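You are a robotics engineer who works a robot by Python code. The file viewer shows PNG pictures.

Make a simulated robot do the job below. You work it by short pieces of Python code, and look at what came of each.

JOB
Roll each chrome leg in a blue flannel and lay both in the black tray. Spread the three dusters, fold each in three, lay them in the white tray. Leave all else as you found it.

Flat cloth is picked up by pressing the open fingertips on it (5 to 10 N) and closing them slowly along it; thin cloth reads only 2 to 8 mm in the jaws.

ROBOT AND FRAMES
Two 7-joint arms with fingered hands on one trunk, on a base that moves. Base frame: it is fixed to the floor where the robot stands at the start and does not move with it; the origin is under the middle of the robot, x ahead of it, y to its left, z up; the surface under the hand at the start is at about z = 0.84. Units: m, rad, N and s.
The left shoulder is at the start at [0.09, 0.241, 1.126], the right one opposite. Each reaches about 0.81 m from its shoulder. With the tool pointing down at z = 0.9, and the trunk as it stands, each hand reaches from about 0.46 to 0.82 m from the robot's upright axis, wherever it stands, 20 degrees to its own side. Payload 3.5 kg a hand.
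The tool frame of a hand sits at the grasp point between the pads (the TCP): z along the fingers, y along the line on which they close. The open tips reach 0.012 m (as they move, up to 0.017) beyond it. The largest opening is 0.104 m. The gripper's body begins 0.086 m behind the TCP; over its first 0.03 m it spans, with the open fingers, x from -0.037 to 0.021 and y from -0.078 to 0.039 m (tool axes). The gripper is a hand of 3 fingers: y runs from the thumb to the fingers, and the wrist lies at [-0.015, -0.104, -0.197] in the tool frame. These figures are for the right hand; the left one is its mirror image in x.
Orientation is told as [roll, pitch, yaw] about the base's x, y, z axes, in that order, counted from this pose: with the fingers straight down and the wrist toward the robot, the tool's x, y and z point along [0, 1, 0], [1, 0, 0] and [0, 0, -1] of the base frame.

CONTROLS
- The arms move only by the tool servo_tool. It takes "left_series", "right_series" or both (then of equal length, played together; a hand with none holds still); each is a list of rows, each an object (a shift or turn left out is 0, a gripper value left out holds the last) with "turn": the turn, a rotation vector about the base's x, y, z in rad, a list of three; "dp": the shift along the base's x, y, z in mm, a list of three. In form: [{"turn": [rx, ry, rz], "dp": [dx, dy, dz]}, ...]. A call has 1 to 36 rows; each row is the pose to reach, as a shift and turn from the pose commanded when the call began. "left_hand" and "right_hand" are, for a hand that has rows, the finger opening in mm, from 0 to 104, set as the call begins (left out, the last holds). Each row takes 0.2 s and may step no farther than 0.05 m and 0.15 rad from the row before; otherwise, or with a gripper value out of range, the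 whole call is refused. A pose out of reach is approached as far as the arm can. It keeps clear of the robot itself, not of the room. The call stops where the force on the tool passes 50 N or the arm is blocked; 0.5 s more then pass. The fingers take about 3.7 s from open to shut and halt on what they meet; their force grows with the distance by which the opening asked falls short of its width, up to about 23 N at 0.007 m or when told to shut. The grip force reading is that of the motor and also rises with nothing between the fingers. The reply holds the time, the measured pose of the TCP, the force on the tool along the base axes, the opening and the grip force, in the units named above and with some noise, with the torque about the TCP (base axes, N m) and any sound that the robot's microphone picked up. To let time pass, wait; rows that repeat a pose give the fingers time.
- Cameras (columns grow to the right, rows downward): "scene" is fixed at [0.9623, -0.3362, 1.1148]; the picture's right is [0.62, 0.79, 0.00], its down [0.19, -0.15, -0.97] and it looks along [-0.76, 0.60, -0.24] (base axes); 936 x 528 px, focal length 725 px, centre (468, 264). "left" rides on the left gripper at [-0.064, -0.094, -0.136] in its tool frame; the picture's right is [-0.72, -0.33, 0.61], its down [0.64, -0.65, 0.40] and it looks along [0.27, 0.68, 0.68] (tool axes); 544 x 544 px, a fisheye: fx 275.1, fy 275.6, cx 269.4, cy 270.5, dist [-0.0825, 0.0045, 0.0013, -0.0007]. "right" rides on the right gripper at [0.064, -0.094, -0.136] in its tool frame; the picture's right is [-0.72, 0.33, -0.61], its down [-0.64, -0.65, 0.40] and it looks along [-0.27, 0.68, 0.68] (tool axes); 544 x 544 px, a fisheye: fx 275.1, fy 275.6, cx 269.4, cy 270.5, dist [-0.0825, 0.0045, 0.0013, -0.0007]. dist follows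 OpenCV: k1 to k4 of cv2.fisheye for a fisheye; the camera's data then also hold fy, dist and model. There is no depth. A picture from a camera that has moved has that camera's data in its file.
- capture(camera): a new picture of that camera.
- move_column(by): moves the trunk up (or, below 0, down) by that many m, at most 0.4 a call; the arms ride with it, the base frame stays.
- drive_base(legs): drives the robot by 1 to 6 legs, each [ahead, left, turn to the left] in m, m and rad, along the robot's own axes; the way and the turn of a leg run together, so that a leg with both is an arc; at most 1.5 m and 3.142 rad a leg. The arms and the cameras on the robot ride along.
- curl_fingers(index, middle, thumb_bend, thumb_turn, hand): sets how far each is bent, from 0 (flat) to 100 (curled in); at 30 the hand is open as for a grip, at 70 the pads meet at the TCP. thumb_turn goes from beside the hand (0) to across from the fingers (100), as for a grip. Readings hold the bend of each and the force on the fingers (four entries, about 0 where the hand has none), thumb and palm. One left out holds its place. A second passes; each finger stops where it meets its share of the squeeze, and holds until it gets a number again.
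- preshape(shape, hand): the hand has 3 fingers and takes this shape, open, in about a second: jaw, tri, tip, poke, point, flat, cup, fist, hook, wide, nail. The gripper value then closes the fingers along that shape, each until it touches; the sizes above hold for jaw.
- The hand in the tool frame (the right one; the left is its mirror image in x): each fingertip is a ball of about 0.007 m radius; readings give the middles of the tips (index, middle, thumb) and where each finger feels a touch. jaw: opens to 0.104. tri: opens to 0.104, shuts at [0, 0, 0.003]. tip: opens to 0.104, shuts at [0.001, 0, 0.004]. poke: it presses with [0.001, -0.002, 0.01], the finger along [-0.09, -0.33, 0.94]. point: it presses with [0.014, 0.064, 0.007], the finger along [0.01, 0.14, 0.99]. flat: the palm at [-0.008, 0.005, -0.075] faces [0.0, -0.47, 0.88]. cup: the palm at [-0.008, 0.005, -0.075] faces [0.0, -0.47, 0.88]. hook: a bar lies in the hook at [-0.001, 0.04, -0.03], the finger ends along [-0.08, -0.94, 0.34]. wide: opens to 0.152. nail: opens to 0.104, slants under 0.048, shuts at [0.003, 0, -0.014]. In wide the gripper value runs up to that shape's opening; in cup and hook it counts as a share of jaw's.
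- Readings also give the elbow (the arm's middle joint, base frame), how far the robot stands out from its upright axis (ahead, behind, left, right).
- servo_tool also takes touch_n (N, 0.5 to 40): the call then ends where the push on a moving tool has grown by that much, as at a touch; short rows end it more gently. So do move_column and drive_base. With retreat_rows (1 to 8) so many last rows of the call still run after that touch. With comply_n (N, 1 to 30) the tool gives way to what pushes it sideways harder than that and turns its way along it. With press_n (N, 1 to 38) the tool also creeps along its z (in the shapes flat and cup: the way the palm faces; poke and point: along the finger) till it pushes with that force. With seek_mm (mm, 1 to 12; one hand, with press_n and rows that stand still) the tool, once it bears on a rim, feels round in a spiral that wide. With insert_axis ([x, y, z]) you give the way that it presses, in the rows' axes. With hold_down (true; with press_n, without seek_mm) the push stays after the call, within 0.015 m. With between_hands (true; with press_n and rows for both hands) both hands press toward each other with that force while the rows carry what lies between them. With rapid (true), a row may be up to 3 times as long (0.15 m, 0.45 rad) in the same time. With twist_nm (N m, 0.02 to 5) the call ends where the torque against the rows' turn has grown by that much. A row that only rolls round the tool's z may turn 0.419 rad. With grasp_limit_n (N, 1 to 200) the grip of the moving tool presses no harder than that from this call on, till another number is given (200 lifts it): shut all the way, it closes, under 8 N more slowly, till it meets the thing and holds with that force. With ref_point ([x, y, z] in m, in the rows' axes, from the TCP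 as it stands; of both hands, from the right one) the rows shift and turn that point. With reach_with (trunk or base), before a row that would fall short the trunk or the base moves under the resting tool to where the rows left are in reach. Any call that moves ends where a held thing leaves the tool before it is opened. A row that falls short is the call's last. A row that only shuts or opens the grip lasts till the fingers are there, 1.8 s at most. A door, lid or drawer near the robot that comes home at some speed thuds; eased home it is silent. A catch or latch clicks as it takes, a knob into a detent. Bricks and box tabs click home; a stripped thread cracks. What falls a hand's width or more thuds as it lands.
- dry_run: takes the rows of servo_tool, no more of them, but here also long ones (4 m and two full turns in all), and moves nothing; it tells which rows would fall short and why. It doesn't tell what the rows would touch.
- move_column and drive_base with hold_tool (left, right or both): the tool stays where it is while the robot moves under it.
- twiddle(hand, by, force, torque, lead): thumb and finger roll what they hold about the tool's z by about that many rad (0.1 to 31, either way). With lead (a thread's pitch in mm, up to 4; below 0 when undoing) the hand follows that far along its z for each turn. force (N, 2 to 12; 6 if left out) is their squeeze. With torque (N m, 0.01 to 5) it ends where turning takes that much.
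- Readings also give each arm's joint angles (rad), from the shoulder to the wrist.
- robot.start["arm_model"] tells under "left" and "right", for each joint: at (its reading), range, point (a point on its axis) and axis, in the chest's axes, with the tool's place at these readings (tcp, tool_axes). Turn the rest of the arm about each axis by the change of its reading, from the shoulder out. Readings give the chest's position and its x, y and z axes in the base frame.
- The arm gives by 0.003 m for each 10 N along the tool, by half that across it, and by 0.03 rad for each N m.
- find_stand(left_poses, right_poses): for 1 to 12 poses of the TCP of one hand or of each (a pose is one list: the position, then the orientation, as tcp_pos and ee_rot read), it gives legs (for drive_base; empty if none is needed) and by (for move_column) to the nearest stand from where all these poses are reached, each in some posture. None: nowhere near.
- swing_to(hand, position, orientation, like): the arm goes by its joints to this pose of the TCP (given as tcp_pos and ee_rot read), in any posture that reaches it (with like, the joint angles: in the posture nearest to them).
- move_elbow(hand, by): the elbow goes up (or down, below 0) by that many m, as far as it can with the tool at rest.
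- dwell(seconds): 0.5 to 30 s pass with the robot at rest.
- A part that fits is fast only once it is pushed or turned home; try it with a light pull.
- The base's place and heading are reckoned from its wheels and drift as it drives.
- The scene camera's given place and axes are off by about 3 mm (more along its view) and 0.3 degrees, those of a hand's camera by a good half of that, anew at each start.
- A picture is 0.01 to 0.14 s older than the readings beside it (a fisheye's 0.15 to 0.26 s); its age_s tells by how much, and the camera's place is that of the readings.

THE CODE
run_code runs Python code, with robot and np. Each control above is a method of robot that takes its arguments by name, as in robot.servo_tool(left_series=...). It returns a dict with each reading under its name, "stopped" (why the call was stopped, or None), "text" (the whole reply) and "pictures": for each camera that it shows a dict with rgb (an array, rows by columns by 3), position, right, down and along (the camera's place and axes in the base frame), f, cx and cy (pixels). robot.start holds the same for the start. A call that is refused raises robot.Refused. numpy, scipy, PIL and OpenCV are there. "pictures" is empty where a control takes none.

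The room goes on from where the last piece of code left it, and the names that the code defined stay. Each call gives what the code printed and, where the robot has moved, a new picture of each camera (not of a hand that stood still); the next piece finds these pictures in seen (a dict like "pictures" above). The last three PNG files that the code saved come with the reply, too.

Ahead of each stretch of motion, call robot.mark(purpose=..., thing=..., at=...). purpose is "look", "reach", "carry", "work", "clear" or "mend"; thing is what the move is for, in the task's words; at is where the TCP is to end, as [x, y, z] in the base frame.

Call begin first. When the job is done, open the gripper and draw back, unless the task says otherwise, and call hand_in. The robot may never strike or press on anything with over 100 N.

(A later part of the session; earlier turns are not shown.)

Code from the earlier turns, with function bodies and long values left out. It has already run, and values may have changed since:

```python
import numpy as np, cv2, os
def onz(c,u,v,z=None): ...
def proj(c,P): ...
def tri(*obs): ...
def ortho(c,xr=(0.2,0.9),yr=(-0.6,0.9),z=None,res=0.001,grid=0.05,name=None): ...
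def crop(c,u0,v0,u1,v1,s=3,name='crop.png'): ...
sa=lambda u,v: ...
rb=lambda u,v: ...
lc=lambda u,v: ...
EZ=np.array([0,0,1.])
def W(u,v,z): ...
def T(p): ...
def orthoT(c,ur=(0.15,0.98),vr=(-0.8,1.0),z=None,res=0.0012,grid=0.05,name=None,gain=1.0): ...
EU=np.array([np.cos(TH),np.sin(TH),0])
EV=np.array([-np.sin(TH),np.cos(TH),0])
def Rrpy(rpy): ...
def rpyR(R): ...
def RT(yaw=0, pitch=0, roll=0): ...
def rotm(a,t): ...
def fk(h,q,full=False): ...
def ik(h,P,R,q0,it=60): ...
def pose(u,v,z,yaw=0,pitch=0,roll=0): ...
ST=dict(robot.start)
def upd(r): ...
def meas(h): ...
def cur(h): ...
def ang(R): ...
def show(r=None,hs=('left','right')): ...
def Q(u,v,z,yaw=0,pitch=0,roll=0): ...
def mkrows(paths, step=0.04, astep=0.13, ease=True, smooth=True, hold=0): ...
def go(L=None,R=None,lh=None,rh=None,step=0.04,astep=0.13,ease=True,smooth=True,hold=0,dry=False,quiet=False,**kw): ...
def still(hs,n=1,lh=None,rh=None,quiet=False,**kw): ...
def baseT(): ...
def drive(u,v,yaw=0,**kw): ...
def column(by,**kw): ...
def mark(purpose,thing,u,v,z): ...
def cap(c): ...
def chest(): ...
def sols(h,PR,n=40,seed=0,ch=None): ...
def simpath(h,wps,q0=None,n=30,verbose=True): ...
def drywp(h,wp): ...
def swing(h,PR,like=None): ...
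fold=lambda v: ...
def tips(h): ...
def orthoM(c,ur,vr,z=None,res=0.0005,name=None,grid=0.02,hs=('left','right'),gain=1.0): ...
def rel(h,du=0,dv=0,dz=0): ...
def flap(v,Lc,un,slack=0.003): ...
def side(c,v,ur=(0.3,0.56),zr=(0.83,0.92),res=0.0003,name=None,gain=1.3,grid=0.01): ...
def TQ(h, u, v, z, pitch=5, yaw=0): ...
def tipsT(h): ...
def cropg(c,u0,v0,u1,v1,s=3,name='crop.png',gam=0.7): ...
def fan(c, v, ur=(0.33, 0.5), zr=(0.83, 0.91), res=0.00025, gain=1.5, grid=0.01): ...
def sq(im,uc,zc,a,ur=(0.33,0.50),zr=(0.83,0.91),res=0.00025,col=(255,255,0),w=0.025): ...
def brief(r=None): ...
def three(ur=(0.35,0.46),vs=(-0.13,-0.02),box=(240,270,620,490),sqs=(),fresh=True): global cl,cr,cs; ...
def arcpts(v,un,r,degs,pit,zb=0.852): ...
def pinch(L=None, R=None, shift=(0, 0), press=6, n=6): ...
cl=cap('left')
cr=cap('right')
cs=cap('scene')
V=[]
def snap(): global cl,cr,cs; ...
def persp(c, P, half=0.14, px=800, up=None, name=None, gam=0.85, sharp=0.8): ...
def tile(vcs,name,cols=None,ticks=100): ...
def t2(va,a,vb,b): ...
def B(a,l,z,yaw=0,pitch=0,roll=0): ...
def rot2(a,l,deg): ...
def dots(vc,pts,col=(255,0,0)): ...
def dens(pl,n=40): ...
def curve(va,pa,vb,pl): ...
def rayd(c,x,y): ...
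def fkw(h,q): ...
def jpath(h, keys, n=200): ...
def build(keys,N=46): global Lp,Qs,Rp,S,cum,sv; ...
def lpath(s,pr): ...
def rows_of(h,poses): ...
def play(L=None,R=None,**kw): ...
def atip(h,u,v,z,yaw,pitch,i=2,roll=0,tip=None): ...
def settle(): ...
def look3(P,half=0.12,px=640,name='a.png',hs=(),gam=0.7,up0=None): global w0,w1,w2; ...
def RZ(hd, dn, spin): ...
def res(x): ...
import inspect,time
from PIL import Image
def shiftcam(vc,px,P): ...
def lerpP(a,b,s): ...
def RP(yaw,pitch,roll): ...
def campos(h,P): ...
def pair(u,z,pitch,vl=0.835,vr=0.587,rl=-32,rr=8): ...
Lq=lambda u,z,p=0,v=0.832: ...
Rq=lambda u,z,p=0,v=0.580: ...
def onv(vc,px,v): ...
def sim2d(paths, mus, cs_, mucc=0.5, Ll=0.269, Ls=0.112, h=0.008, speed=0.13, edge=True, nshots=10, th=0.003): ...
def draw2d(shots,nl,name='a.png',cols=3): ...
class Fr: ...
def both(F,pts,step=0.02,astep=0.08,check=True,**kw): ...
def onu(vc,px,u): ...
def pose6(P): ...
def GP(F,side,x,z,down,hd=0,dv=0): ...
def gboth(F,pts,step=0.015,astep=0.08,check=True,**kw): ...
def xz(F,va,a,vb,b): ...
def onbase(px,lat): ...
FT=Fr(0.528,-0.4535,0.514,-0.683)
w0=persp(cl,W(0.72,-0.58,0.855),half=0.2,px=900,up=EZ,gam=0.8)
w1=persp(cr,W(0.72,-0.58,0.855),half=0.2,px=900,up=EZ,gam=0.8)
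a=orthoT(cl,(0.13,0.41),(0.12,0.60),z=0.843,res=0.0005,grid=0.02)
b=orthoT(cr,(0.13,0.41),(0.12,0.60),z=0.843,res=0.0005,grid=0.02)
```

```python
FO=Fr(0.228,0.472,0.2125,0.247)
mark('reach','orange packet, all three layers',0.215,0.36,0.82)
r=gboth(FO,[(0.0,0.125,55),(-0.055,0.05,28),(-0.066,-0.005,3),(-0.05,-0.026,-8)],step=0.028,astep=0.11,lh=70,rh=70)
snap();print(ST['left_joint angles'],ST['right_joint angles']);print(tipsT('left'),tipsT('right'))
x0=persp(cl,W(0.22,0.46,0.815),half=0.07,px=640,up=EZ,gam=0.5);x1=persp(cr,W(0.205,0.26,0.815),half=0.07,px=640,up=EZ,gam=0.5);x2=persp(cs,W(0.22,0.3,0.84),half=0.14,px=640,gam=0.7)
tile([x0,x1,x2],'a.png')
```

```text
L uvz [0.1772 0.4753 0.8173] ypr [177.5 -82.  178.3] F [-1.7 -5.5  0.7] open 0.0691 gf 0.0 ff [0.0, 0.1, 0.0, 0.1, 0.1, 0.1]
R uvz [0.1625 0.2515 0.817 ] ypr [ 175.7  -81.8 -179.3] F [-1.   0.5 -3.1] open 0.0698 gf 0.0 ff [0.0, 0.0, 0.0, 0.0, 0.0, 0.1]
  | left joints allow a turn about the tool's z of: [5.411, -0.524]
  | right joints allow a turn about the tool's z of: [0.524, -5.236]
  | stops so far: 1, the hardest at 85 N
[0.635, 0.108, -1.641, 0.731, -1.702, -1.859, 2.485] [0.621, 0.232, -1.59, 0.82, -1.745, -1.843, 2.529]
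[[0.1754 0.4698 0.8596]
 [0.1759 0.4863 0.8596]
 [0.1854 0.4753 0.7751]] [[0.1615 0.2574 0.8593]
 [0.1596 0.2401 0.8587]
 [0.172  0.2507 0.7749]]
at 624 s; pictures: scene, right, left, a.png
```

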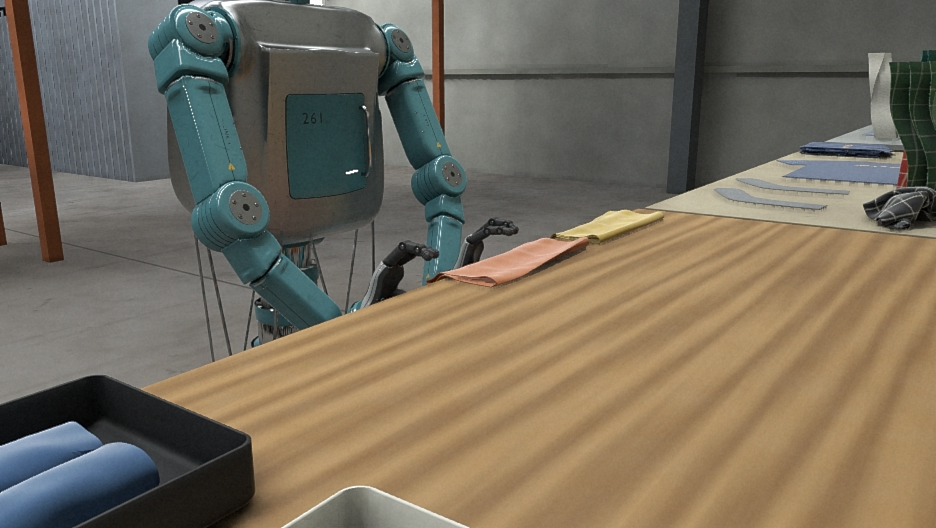

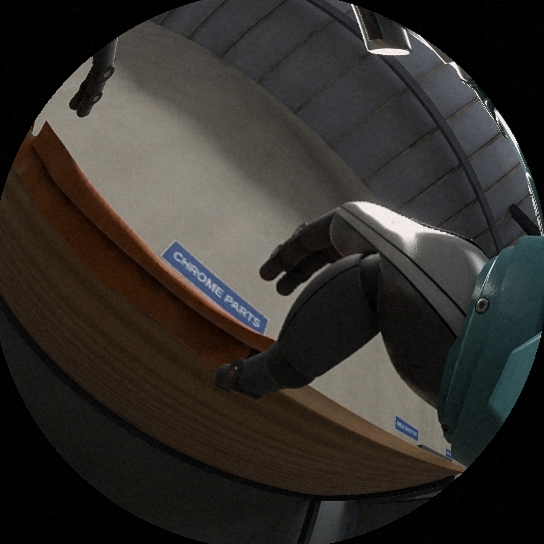

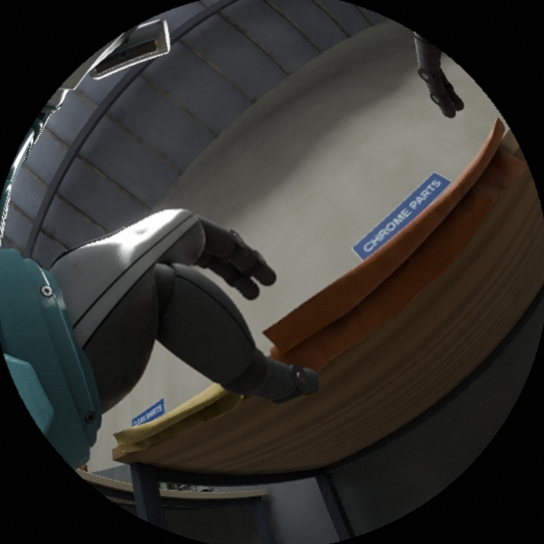

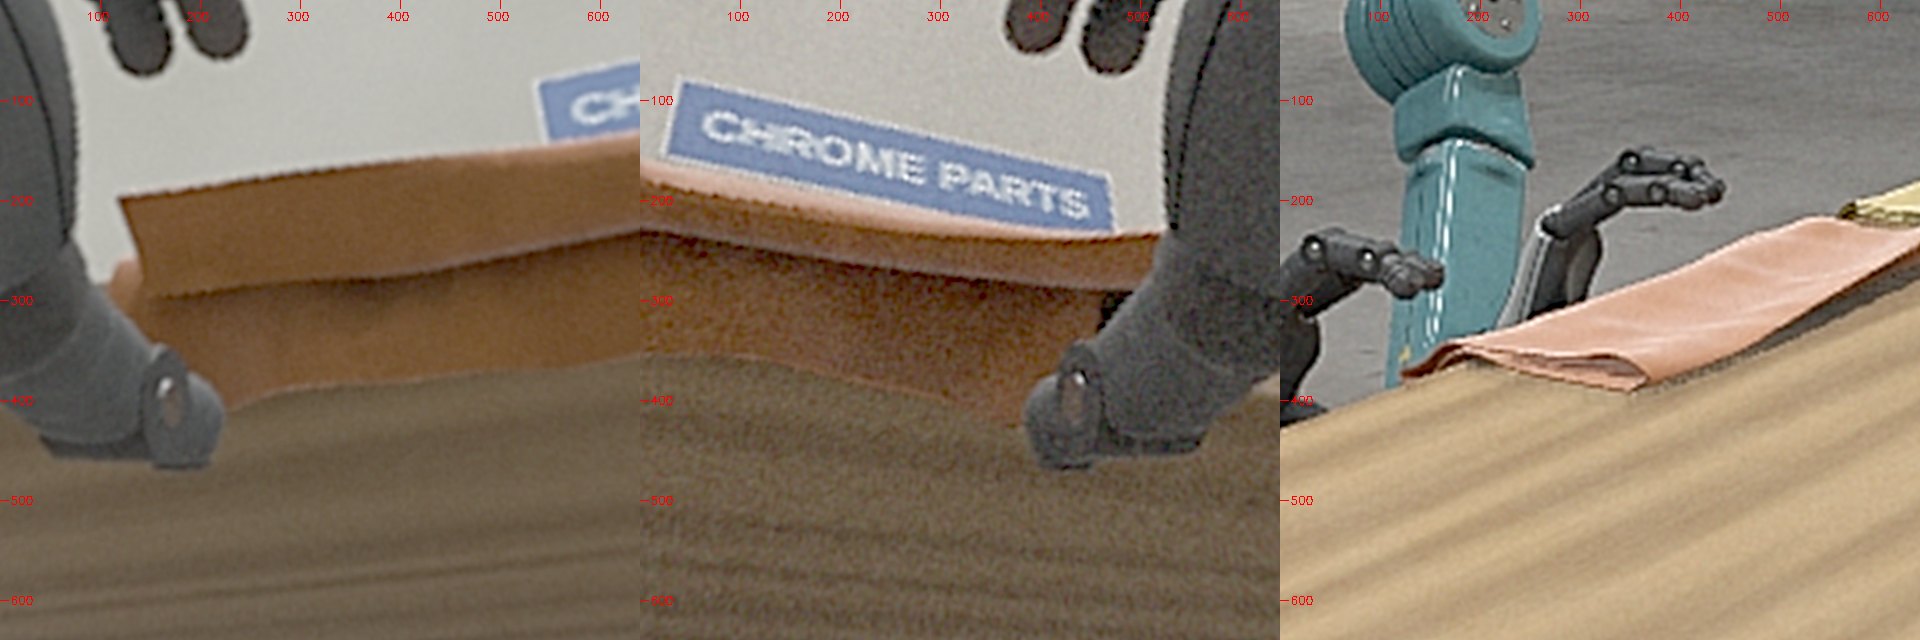

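```python
def onx(F,vc,px,x):
    n=F.n[0]*EU+F.n[1]*EV;o0=W(F.l[0],F.l[1],0.843);o=np.array(vc['position']);d=rayd(vc,*px);t=(x-(o-o0)@n)/(d@n);p=o+t*d
    return (x,round(float(p@EV),3),round(float(p[2]-0.843),4))
for x in (-0.012,-0.005,0.002):
    print('L',onx(FO,x0,(235,408),x),onx(FO,x0,(300,388),x),'R',onx(FO,x1,(375,428),x),onx(FO,x1,(300,398),x))
print('crease',onx(FO,x0,(200,188),-0.03),onx(FO,x1,(450,238),-0.036))
print('old ray check');
Vf=[v for v in V if abs(T(v['r']['position'])[1]-0.295)<0.02 and v['r']['position'][2]<0.92];print(len(Vf))
xo1=persp(Vf[-1]['r'],W(0.205,0.225,0.84),half=0.06,px=640,up=EZ,gam=0.5);xo0=persp(Vf[-1]['l'],W(0.215,0.48,0.84),half=0.06,px=640,up=EZ,gam=0.5)
print(xz(FO,xo1,(200,545),x1,(370,427)),xz(FO,xo0,(350,488),x0,(260,398)))
```

```text
L (-0.012, 0.477, -0.0494) (-0.012, 0.463, -0.0469) R (-0.012, 0.25, -0.0543) (-0.012, 0.266, -0.05)
L (-0.005, 0.48, -0.0455) (-0.005, 0.465, -0.0429) R (-0.005, 0.246, -0.0506) (-0.005, 0.263, -0.0461)
L (0.002, 0.482, -0.0417) (0.002, 0.467, -0.039) R (0.002, 0.243, -0.0469) (0.002, 0.261, -0.0422)
crease (-0.03, 0.482, -0.004) (-0.036, 0.243, -0.0214)
old ray check
1
(array([-0.0006, -0.0482]), 'v', [0.248, 0.246]) (array([-0.0029, -0.0428]), 'v', [0.477, 0.475])
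at 624 s; pictures: none, as the robot has not moved
```

```python
gboth(FO,[(-0.02,-0.025,-8),(0.008,-0.025,-8)],step=0.014,lh=80,rh=80,touch_n=8,quiet=True)
print(tipsT('left'),tipsT('right'),T(ST['left_force']),T(ST['right_force']))
snap()
y0=persp(cl,W(0.225,0.47,0.80),half=0.06,px=640,up=EZ,gam=0.5);y1=persp(cr,W(0.21,0.25,0.80),half=0.06,px=640,up=EZ,gam=0.5)
tile([y0,y1],'a.png')
```

```text
NOT RUN left hand would fall short: row 5, 6 (row 5: the arm is stretched; short by 0.007 m and 0.0 rad; the last pose is in reach with the trunk moved by -0.05 m; with reach_with the robot looks for a place from which the rows are in reach)
[[0.1754 0.4698 0.8596]
 [0.1759 0.4863 0.8596]
 [0.1854 0.4753 0.7751]] [[0.1615 0.2574 0.8593]
 [0.1596 0.2401 0.8587]
 [0.172  0.2507 0.7749]] [-1.6665 -5.4509  0.7   ] [-0.9935  0.5129 -3.1   ]
at 624 s; pictures: scene, a.png
```

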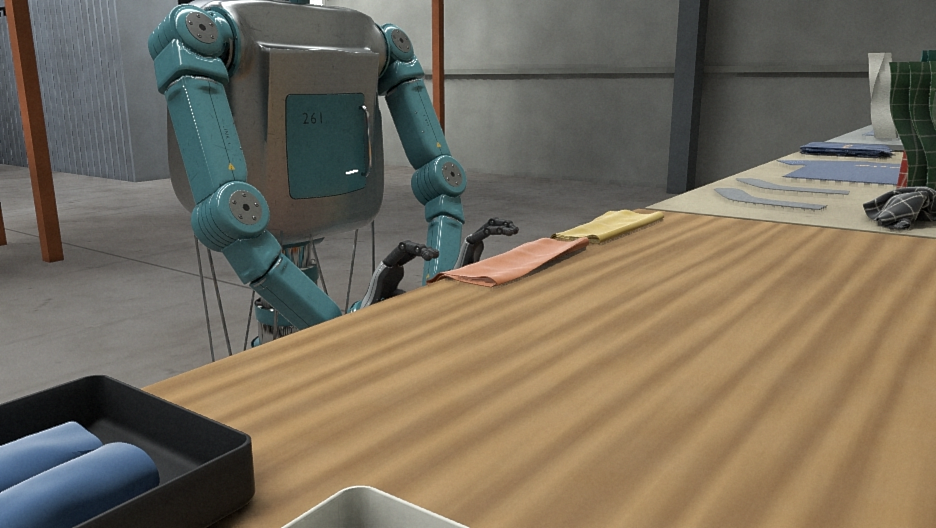

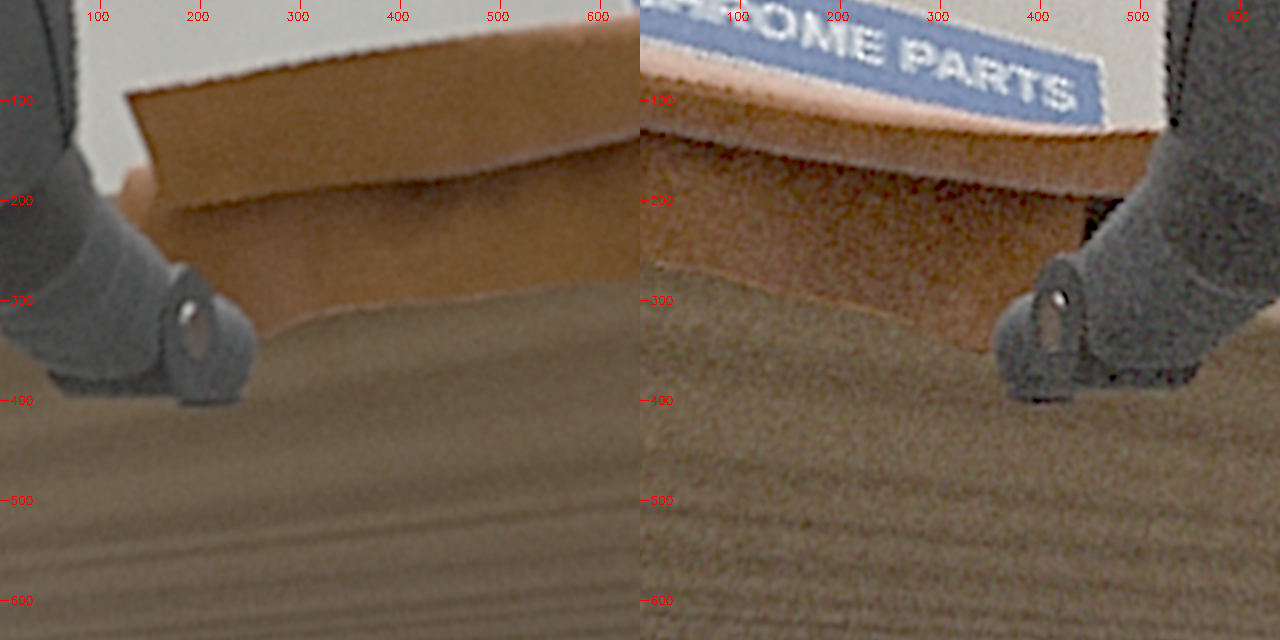

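```python
column(-0.03,hold_tool='both')
gboth(FO,[(-0.02,-0.025,-8),(0.008,-0.025,-8)],step=0.014,lh=80,rh=80,touch_n=8,quiet=True)
print(tipsT('left'),tipsT('right'),T(ST['left_force']),T(ST['right_force']))
snap()
y0=persp(cl,W(0.225,0.47,0.80),half=0.06,px=640,up=EZ,gam=0.5);y1=persp(cr,W(0.21,0.25,0.80),half=0.06,px=640,up=EZ,gam=0.5)
tile([y0,y1],'a.png')
```

```text
L uvz [0.1779 0.4761 0.8176] ypr [ 174.7  -81.9 -178.6] F [-2.7 -5.8  0.7] open 0.0691 gf 0.1 ff [0.0, 0.0, 0.0, 0.0, 0.1, 0.0]
R uvz [0.1629 0.2506 0.8177] ypr [ 175.4  -82.  -179.2] F [-0.2 -0.1 -3.3] open 0.0698 gf 0.1 ff [0.0, 0.1, 0.1, 0.0, 0.1, 0.0]
  | stops so far: 1, the hardest at 85 N
[-0.3717, 0.3221, 1.1488] [[0.9595, 0.2188, -0.1777], [-0.2223, 0.975, 0.0], [0.1732, 0.0395, 0.9841]]
[[0.2329 0.4644 0.8622]
 [0.234  0.4821 0.8642]
 [0.2448 0.4699 0.7695]] [[0.2177 0.2527 0.8654]
 [0.2158 0.2354 0.8648]
 [0.2294 0.246  0.7712]] [-1.887  -5.4881  0.5   ] [-1.0069 -0.215  -3.7   ]
at 629 s; pictures: scene, right, left, a.png
```

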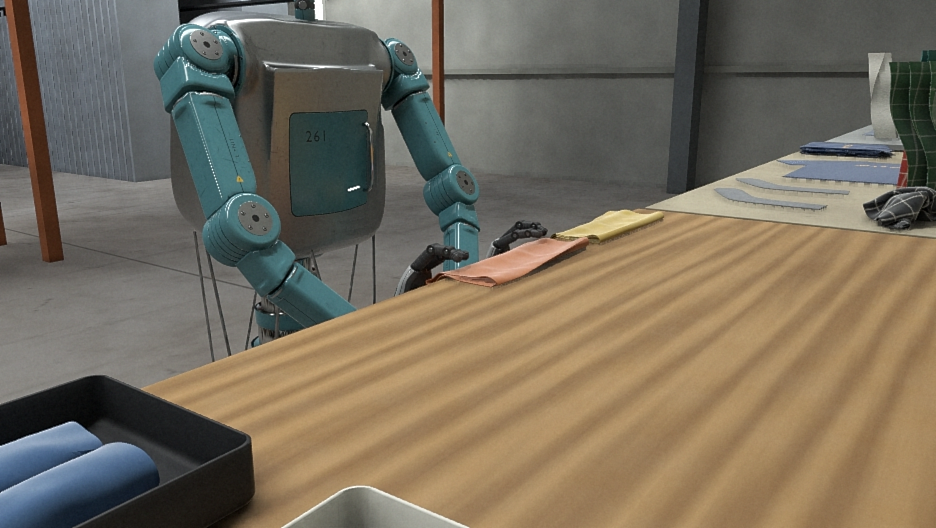

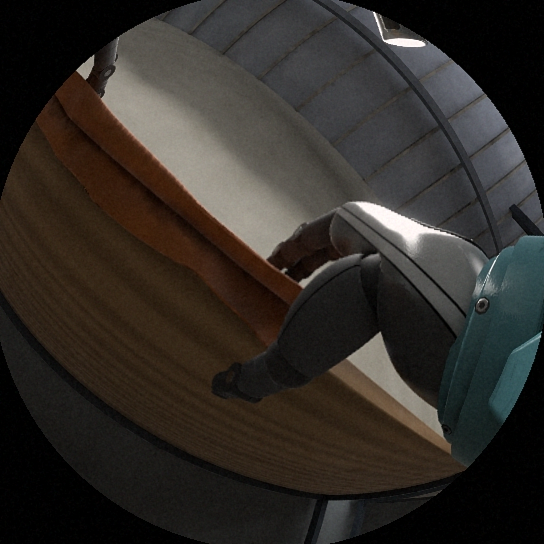

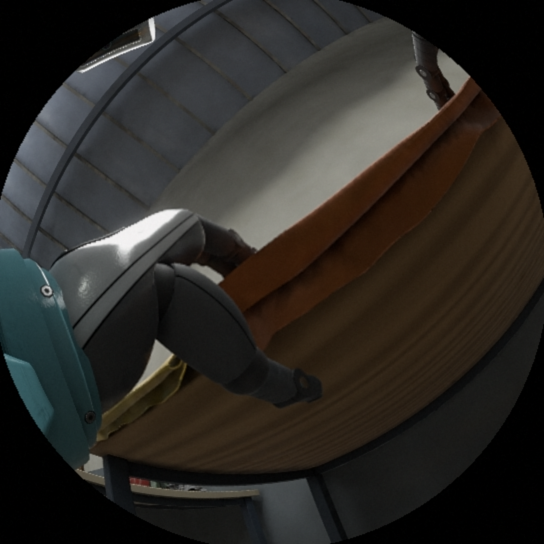

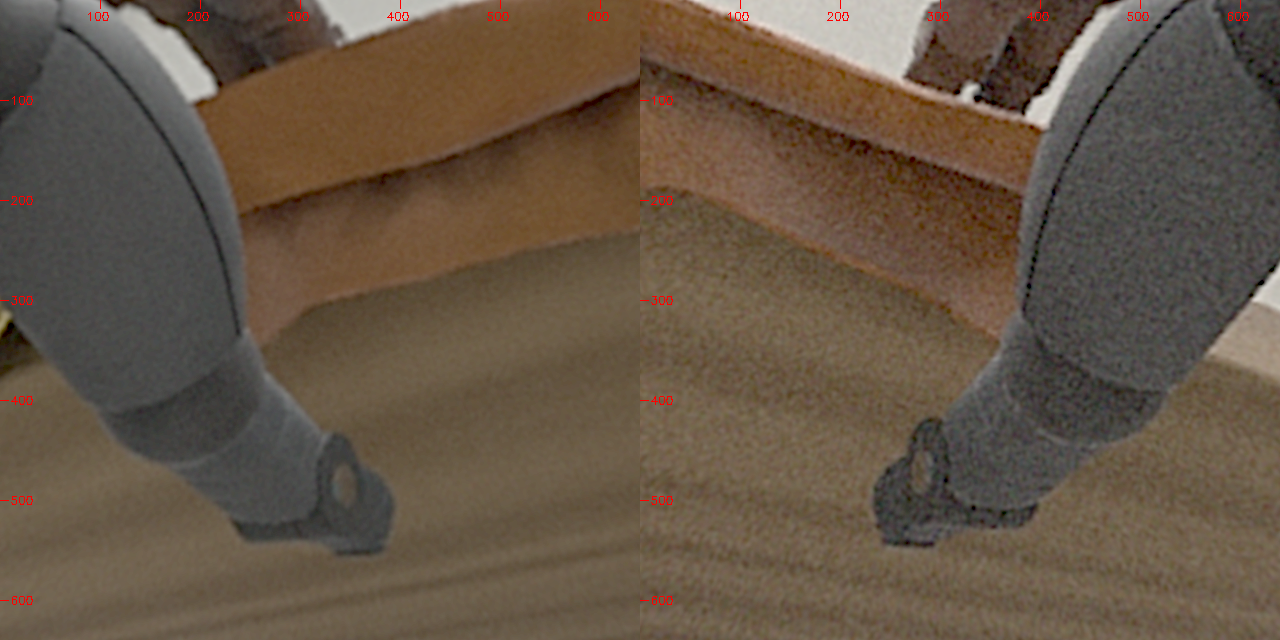

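```python
seq=[(0.008,-0.025),(0.007,-0.024),(0.004,-0.021),(-0.002,-0.017),(-0.009,-0.013),(-0.015,-0.009),(-0.019,-0.006),(-0.021,-0.004),(-0.021,-0.003)]
play([GP(FO,'l',x,z,-8) for x,z in seq],[GP(FO,'r',x-0.001,z,-8) for x,z in seq],left_hand=36,right_hand=36)
snap();print(tipsT('left'),tipsT('right'))
x0=persp(cl,W(0.21,0.47,0.83),half=0.06,px=640,up=EZ,gam=0.5);x1=persp(cr,W(0.195,0.25,0.83),half=0.06,px=640,up=EZ,gam=0.5);x2=persp(cs,W(0.22,0.3,0.85),half=0.12,px=640,gam=0.7)
tile([x0,x1,x2],'a.png')
```

```text
L uvz [0.2065 0.4728 0.8389] ypr [178.  -82.2 178. ] F [-1.6 -5.6  0.6] open 0.0354 gf 0.1 ff [0.0, 0.0, 0.1, 0.1, 0.0, 0.0]
R uvz [0.1897 0.2483 0.8395] ypr [ 175.2  -82.  -179.5] F [-0.5  0.1 -3.5] open 0.0363 gf 0.1 ff [0.0, 0.0, 0.0, 0.0, 0.0, 0.0]
  | left joints allow a turn about the tool's z of: [4.363, -0.873]
  | right joints allow a turn about the tool's z of: [0.873, -4.014]
  | stops so far: 1, the hardest at 85 N
[[0.2064 0.4663 0.8644]
 [0.207  0.4841 0.8642]
 [0.2132 0.4724 0.8123]] [[0.1907 0.2543 0.864 ]
 [0.1896 0.2374 0.8649]
 [0.1965 0.2475 0.8141]]
at 631 s; pictures: scene, right, left, a.png
```

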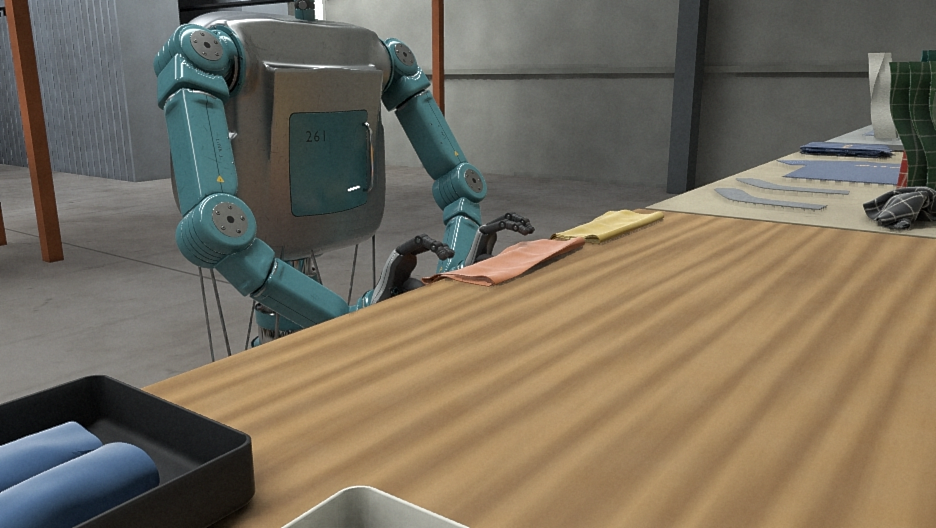

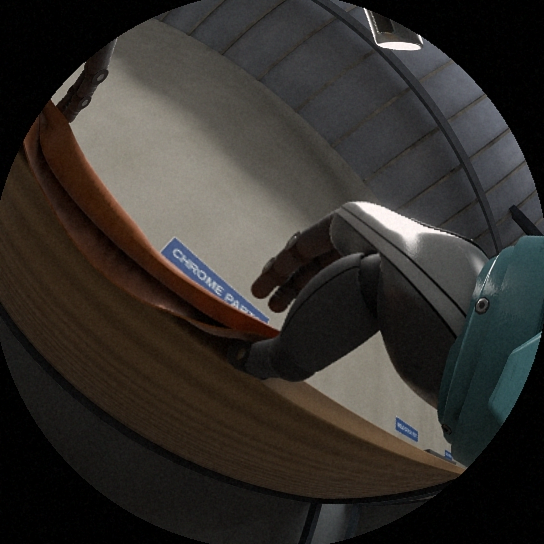

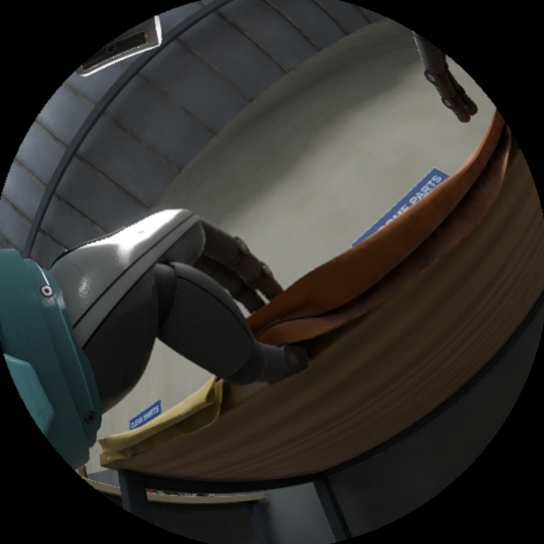

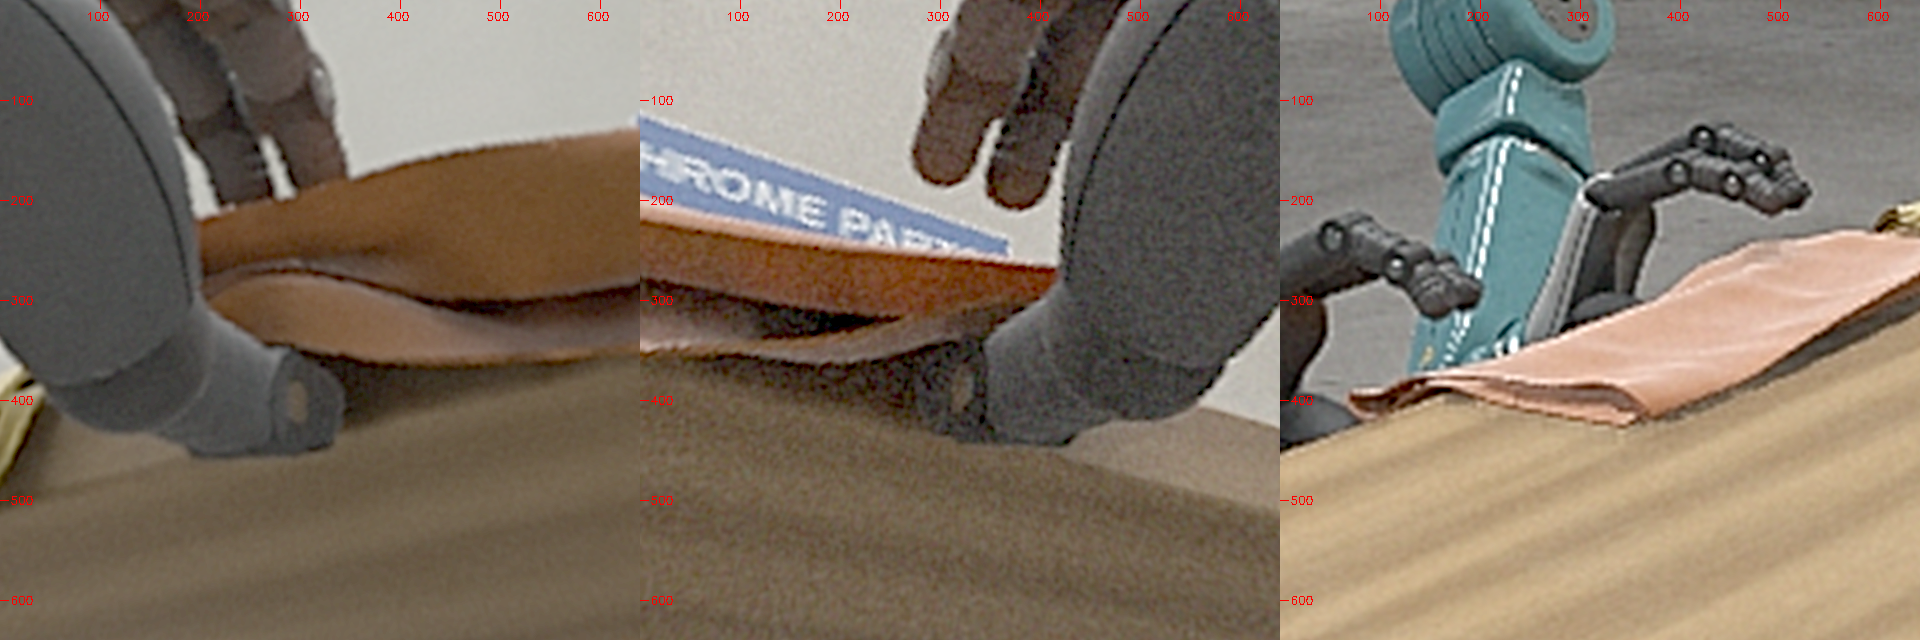

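```python
seq=[(-0.023,0.002),(-0.026,0.007),(-0.028,0.009),(-0.029,0.008),(-0.029,0.006),(-0.029,0.005),(-0.029,0.005),(-0.029,0.005),(-0.029,0.005),(-0.029,0.005)]
play([GP(FO,'l',x+0.002,z,-8) for x,z in seq],[GP(FO,'r',x-0.001,z,-8) for x,z in seq],left_hand=0,right_hand=0,grasp_limit_n=7)
snap();print(tipsT('left'),tipsT('right'))
x0=persp(cl,W(0.20,0.47,0.845),half=0.05,px=640,up=EZ,gam=0.45);x1=persp(cr,W(0.185,0.25,0.845),half=0.05,px=640,up=EZ,gam=0.45);x2=persp(cs,W(0.22,0.3,0.85),half=0.12,px=640,gam=0.7)
tile([x0,x1,x2],'a.png')
```

```text
L uvz [0.2004 0.4732 0.8475] ypr [177.8 -82.2 178.3] F [-1.7 -6.4  0.5] open 0.0 gf 7.0 ff [0.0, 0.1, 0.0, 0.0, 0.1, 0.0]
R uvz [0.1822 0.2488 0.8477] ypr [ 175.4  -82.  -179.6] F [-0.2  0.1 -3.2] open 0.0 gf 6.5 ff [0.0, 0.0, 0.0, 0.0, 0.0, 0.0]
  | left joints allow a turn about the tool's z of: [3.84, -0.873]
  | right joints allow a turn about the tool's z of: [0.873, -3.84]
  | stops so far: 1, the hardest at 85 N
[[0.2031 0.4656 0.8508]
 [0.2072 0.4841 0.8532]
 [0.2062 0.4726 0.8378]] [[0.1863 0.2549 0.8504]
 [0.1859 0.2377 0.8505]
 [0.1884 0.2483 0.8346]]
at 635 s; pictures: scene, right, left, a.png
```

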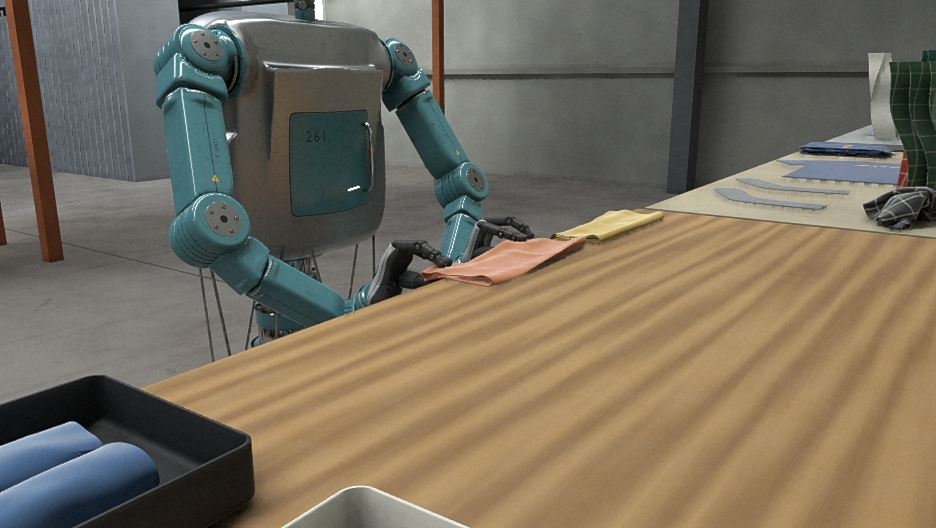

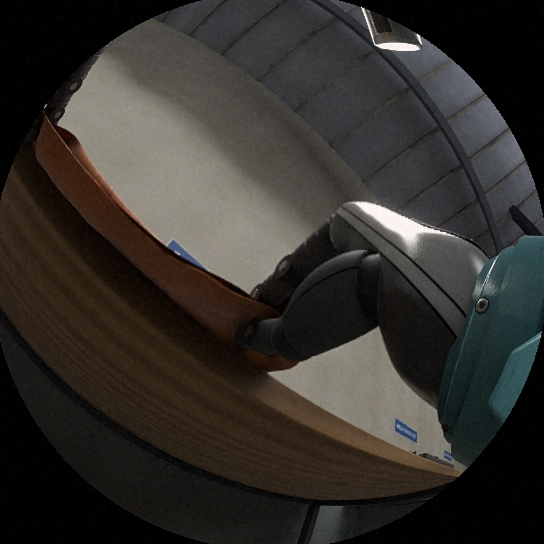

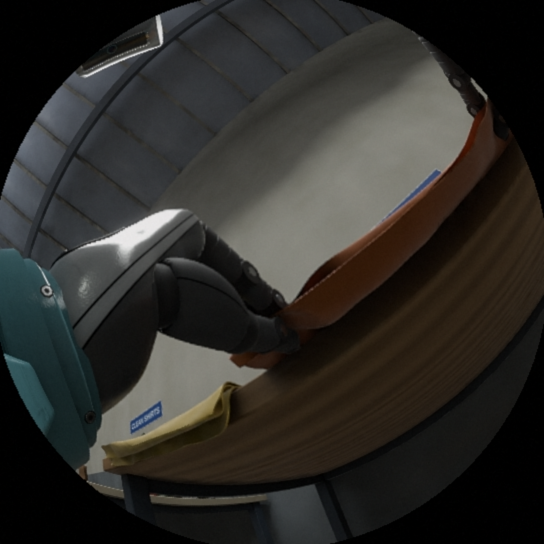

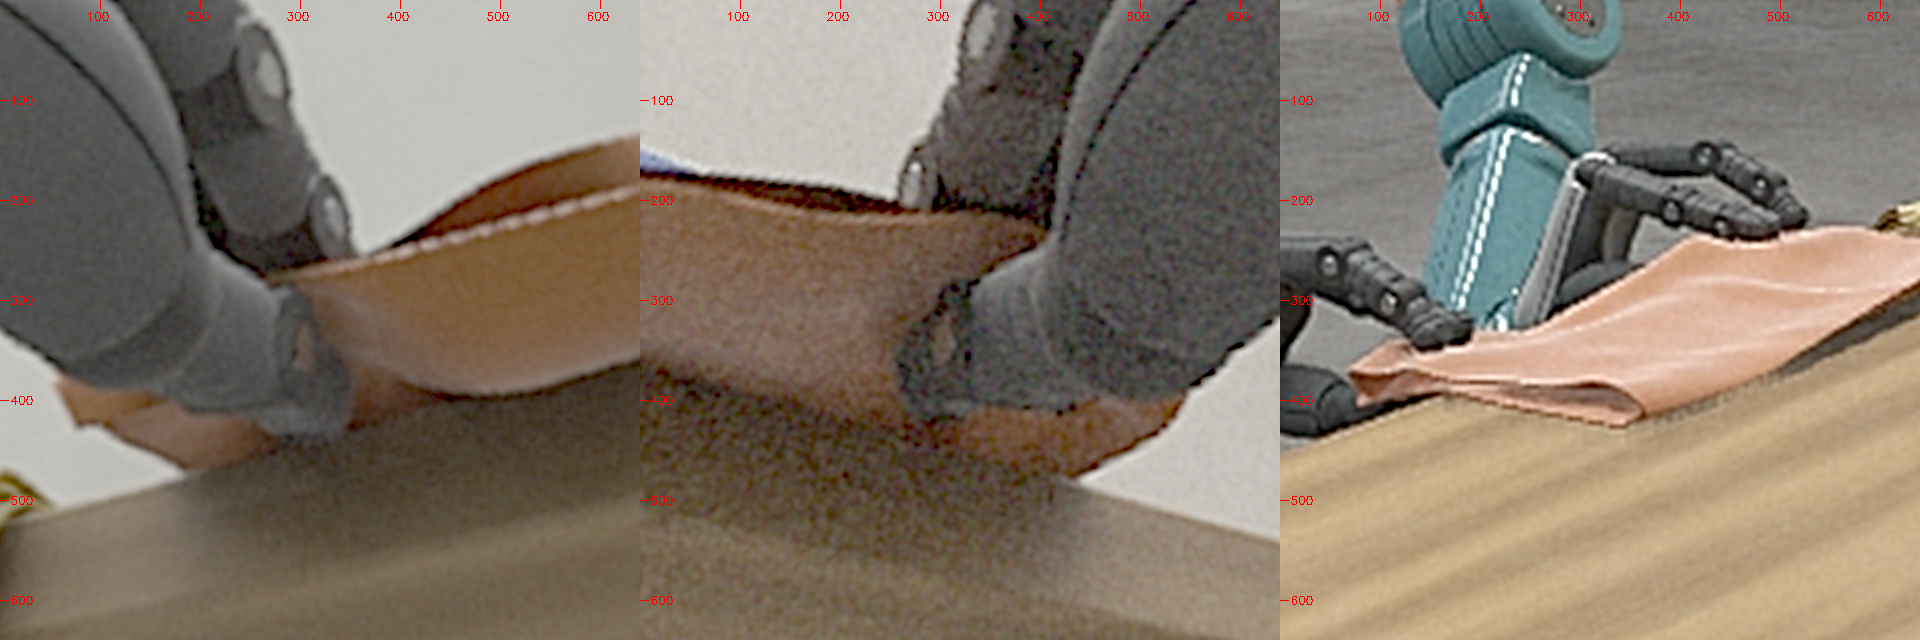

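```python
mark('carry','orange duster packet to the white tray',0.29,0.355,1.05)
FO=Fr(0.228,0.4725,0.2125,0.2465)
r=gboth(FO,[(-0.024,0.03,0),(0.0,0.09,20),(0.04,0.16,38),(0.07,0.205,45)],step=0.022,astep=0.09,grasp_limit_n=20)
time.sleep(2);snap()
look3(W(0.29,0.355,0.99),half=0.17,up0=EZ)
```

```text
L uvz [0.2972 0.4669 1.0471] ypr [ -4.1 -45.2  -0. ] F [-0.2 -3.5  0. ] open 0.0 gf 20.1 ff [0.0, 0.0, 0.0, 0.0, 0.0, 0.0]
R uvz [0.282  0.2419 1.0479] ypr [ -4.3 -45.1  -0. ] F [-0.1  1.1 -3.7] open 0.0 gf 19.8 ff [0.0, 0.1, 0.0, 0.0, 0.1, 0.0]
  | left joints allow a turn about the tool's z of: [4.538, -1.571]
  | right joints allow a turn about the tool's z of: [1.745, -4.712]
  | stops so far: 1, the hardest at 85 N
at 639 s; pictures: scene, right, left, a.png
```

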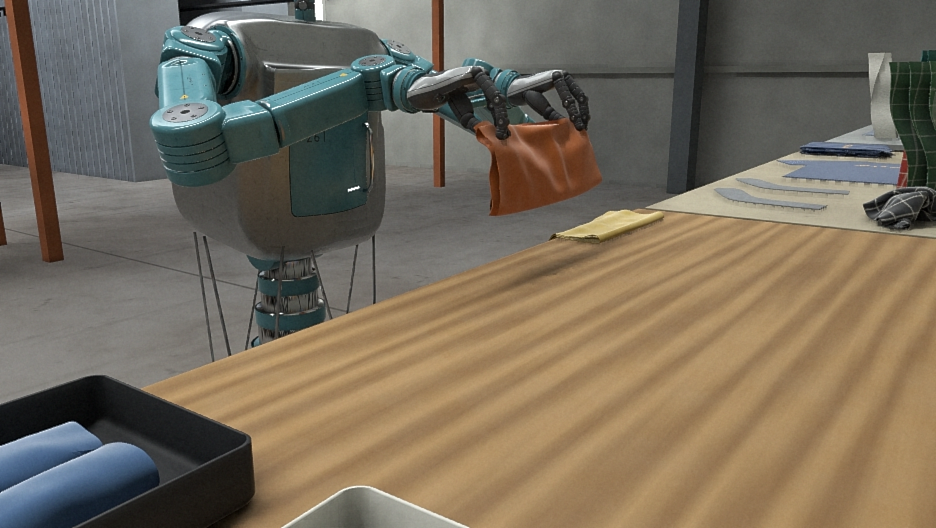

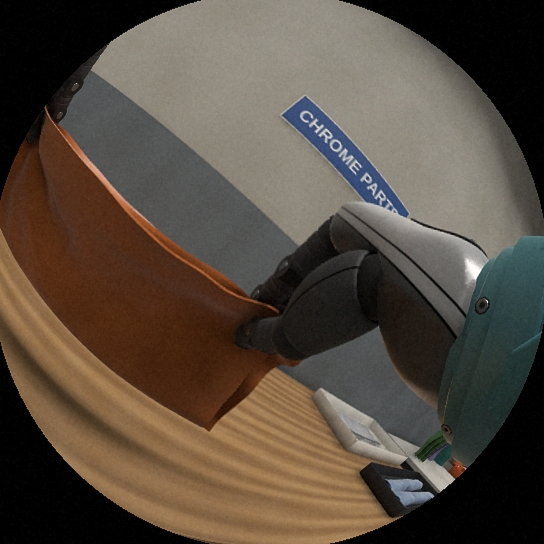

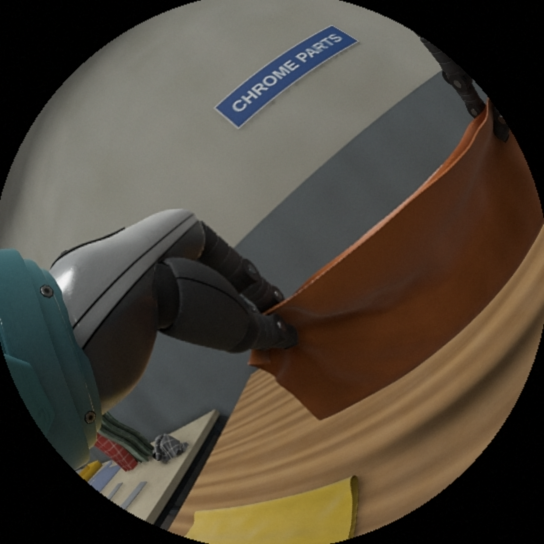

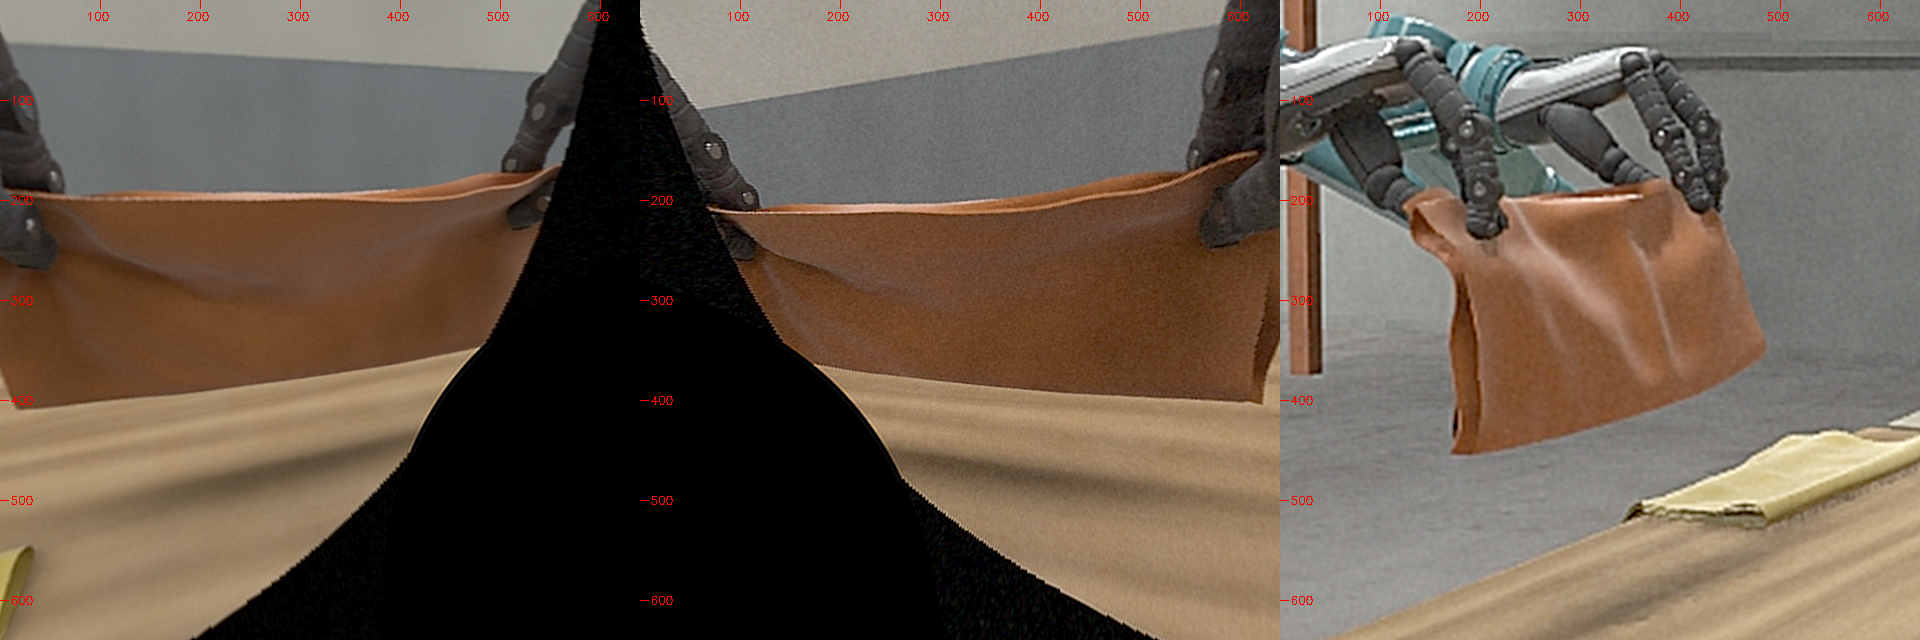

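```python
mark('carry','orange duster packet to the white tray',0.56,-0.575,1.048)
drive(-0.075,-0.51,-4.2)
time.sleep(1.5);snap()
a=orthoT(cl,(0.45,0.92),(-0.88,-0.25),z=0.889,res=0.0008);b=orthoT(cr,(0.45,0.92),(-0.88,-0.25),z=0.889,res=0.0008)
Image.fromarray(np.hstack([a,b])).save('a.png')
```

```text
base [-0.069  -0.5246 -5.4835]
L uvz [ 0.554  -0.4901  1.0473] ypr [ -5.3 -44.9   0.1] F [-0.9 -3.3  0.7] open 0.0 gf 19.9 ff [0.0, 0.0, 0.0, 0.1, 0.0, 0.1]
R uvz [ 0.534  -0.7147  1.0479] ypr [ -5.4 -45.1  -0. ] F [ 1.   0.3 -2.9] open 0.0 gf 20.1 ff [0.1, 0.1, 0.0, 0.0, 0.0, 0.1]
  | stops so far: 1, the hardest at 85 N
at 645 s; pictures: scene, right, left, a.png
```

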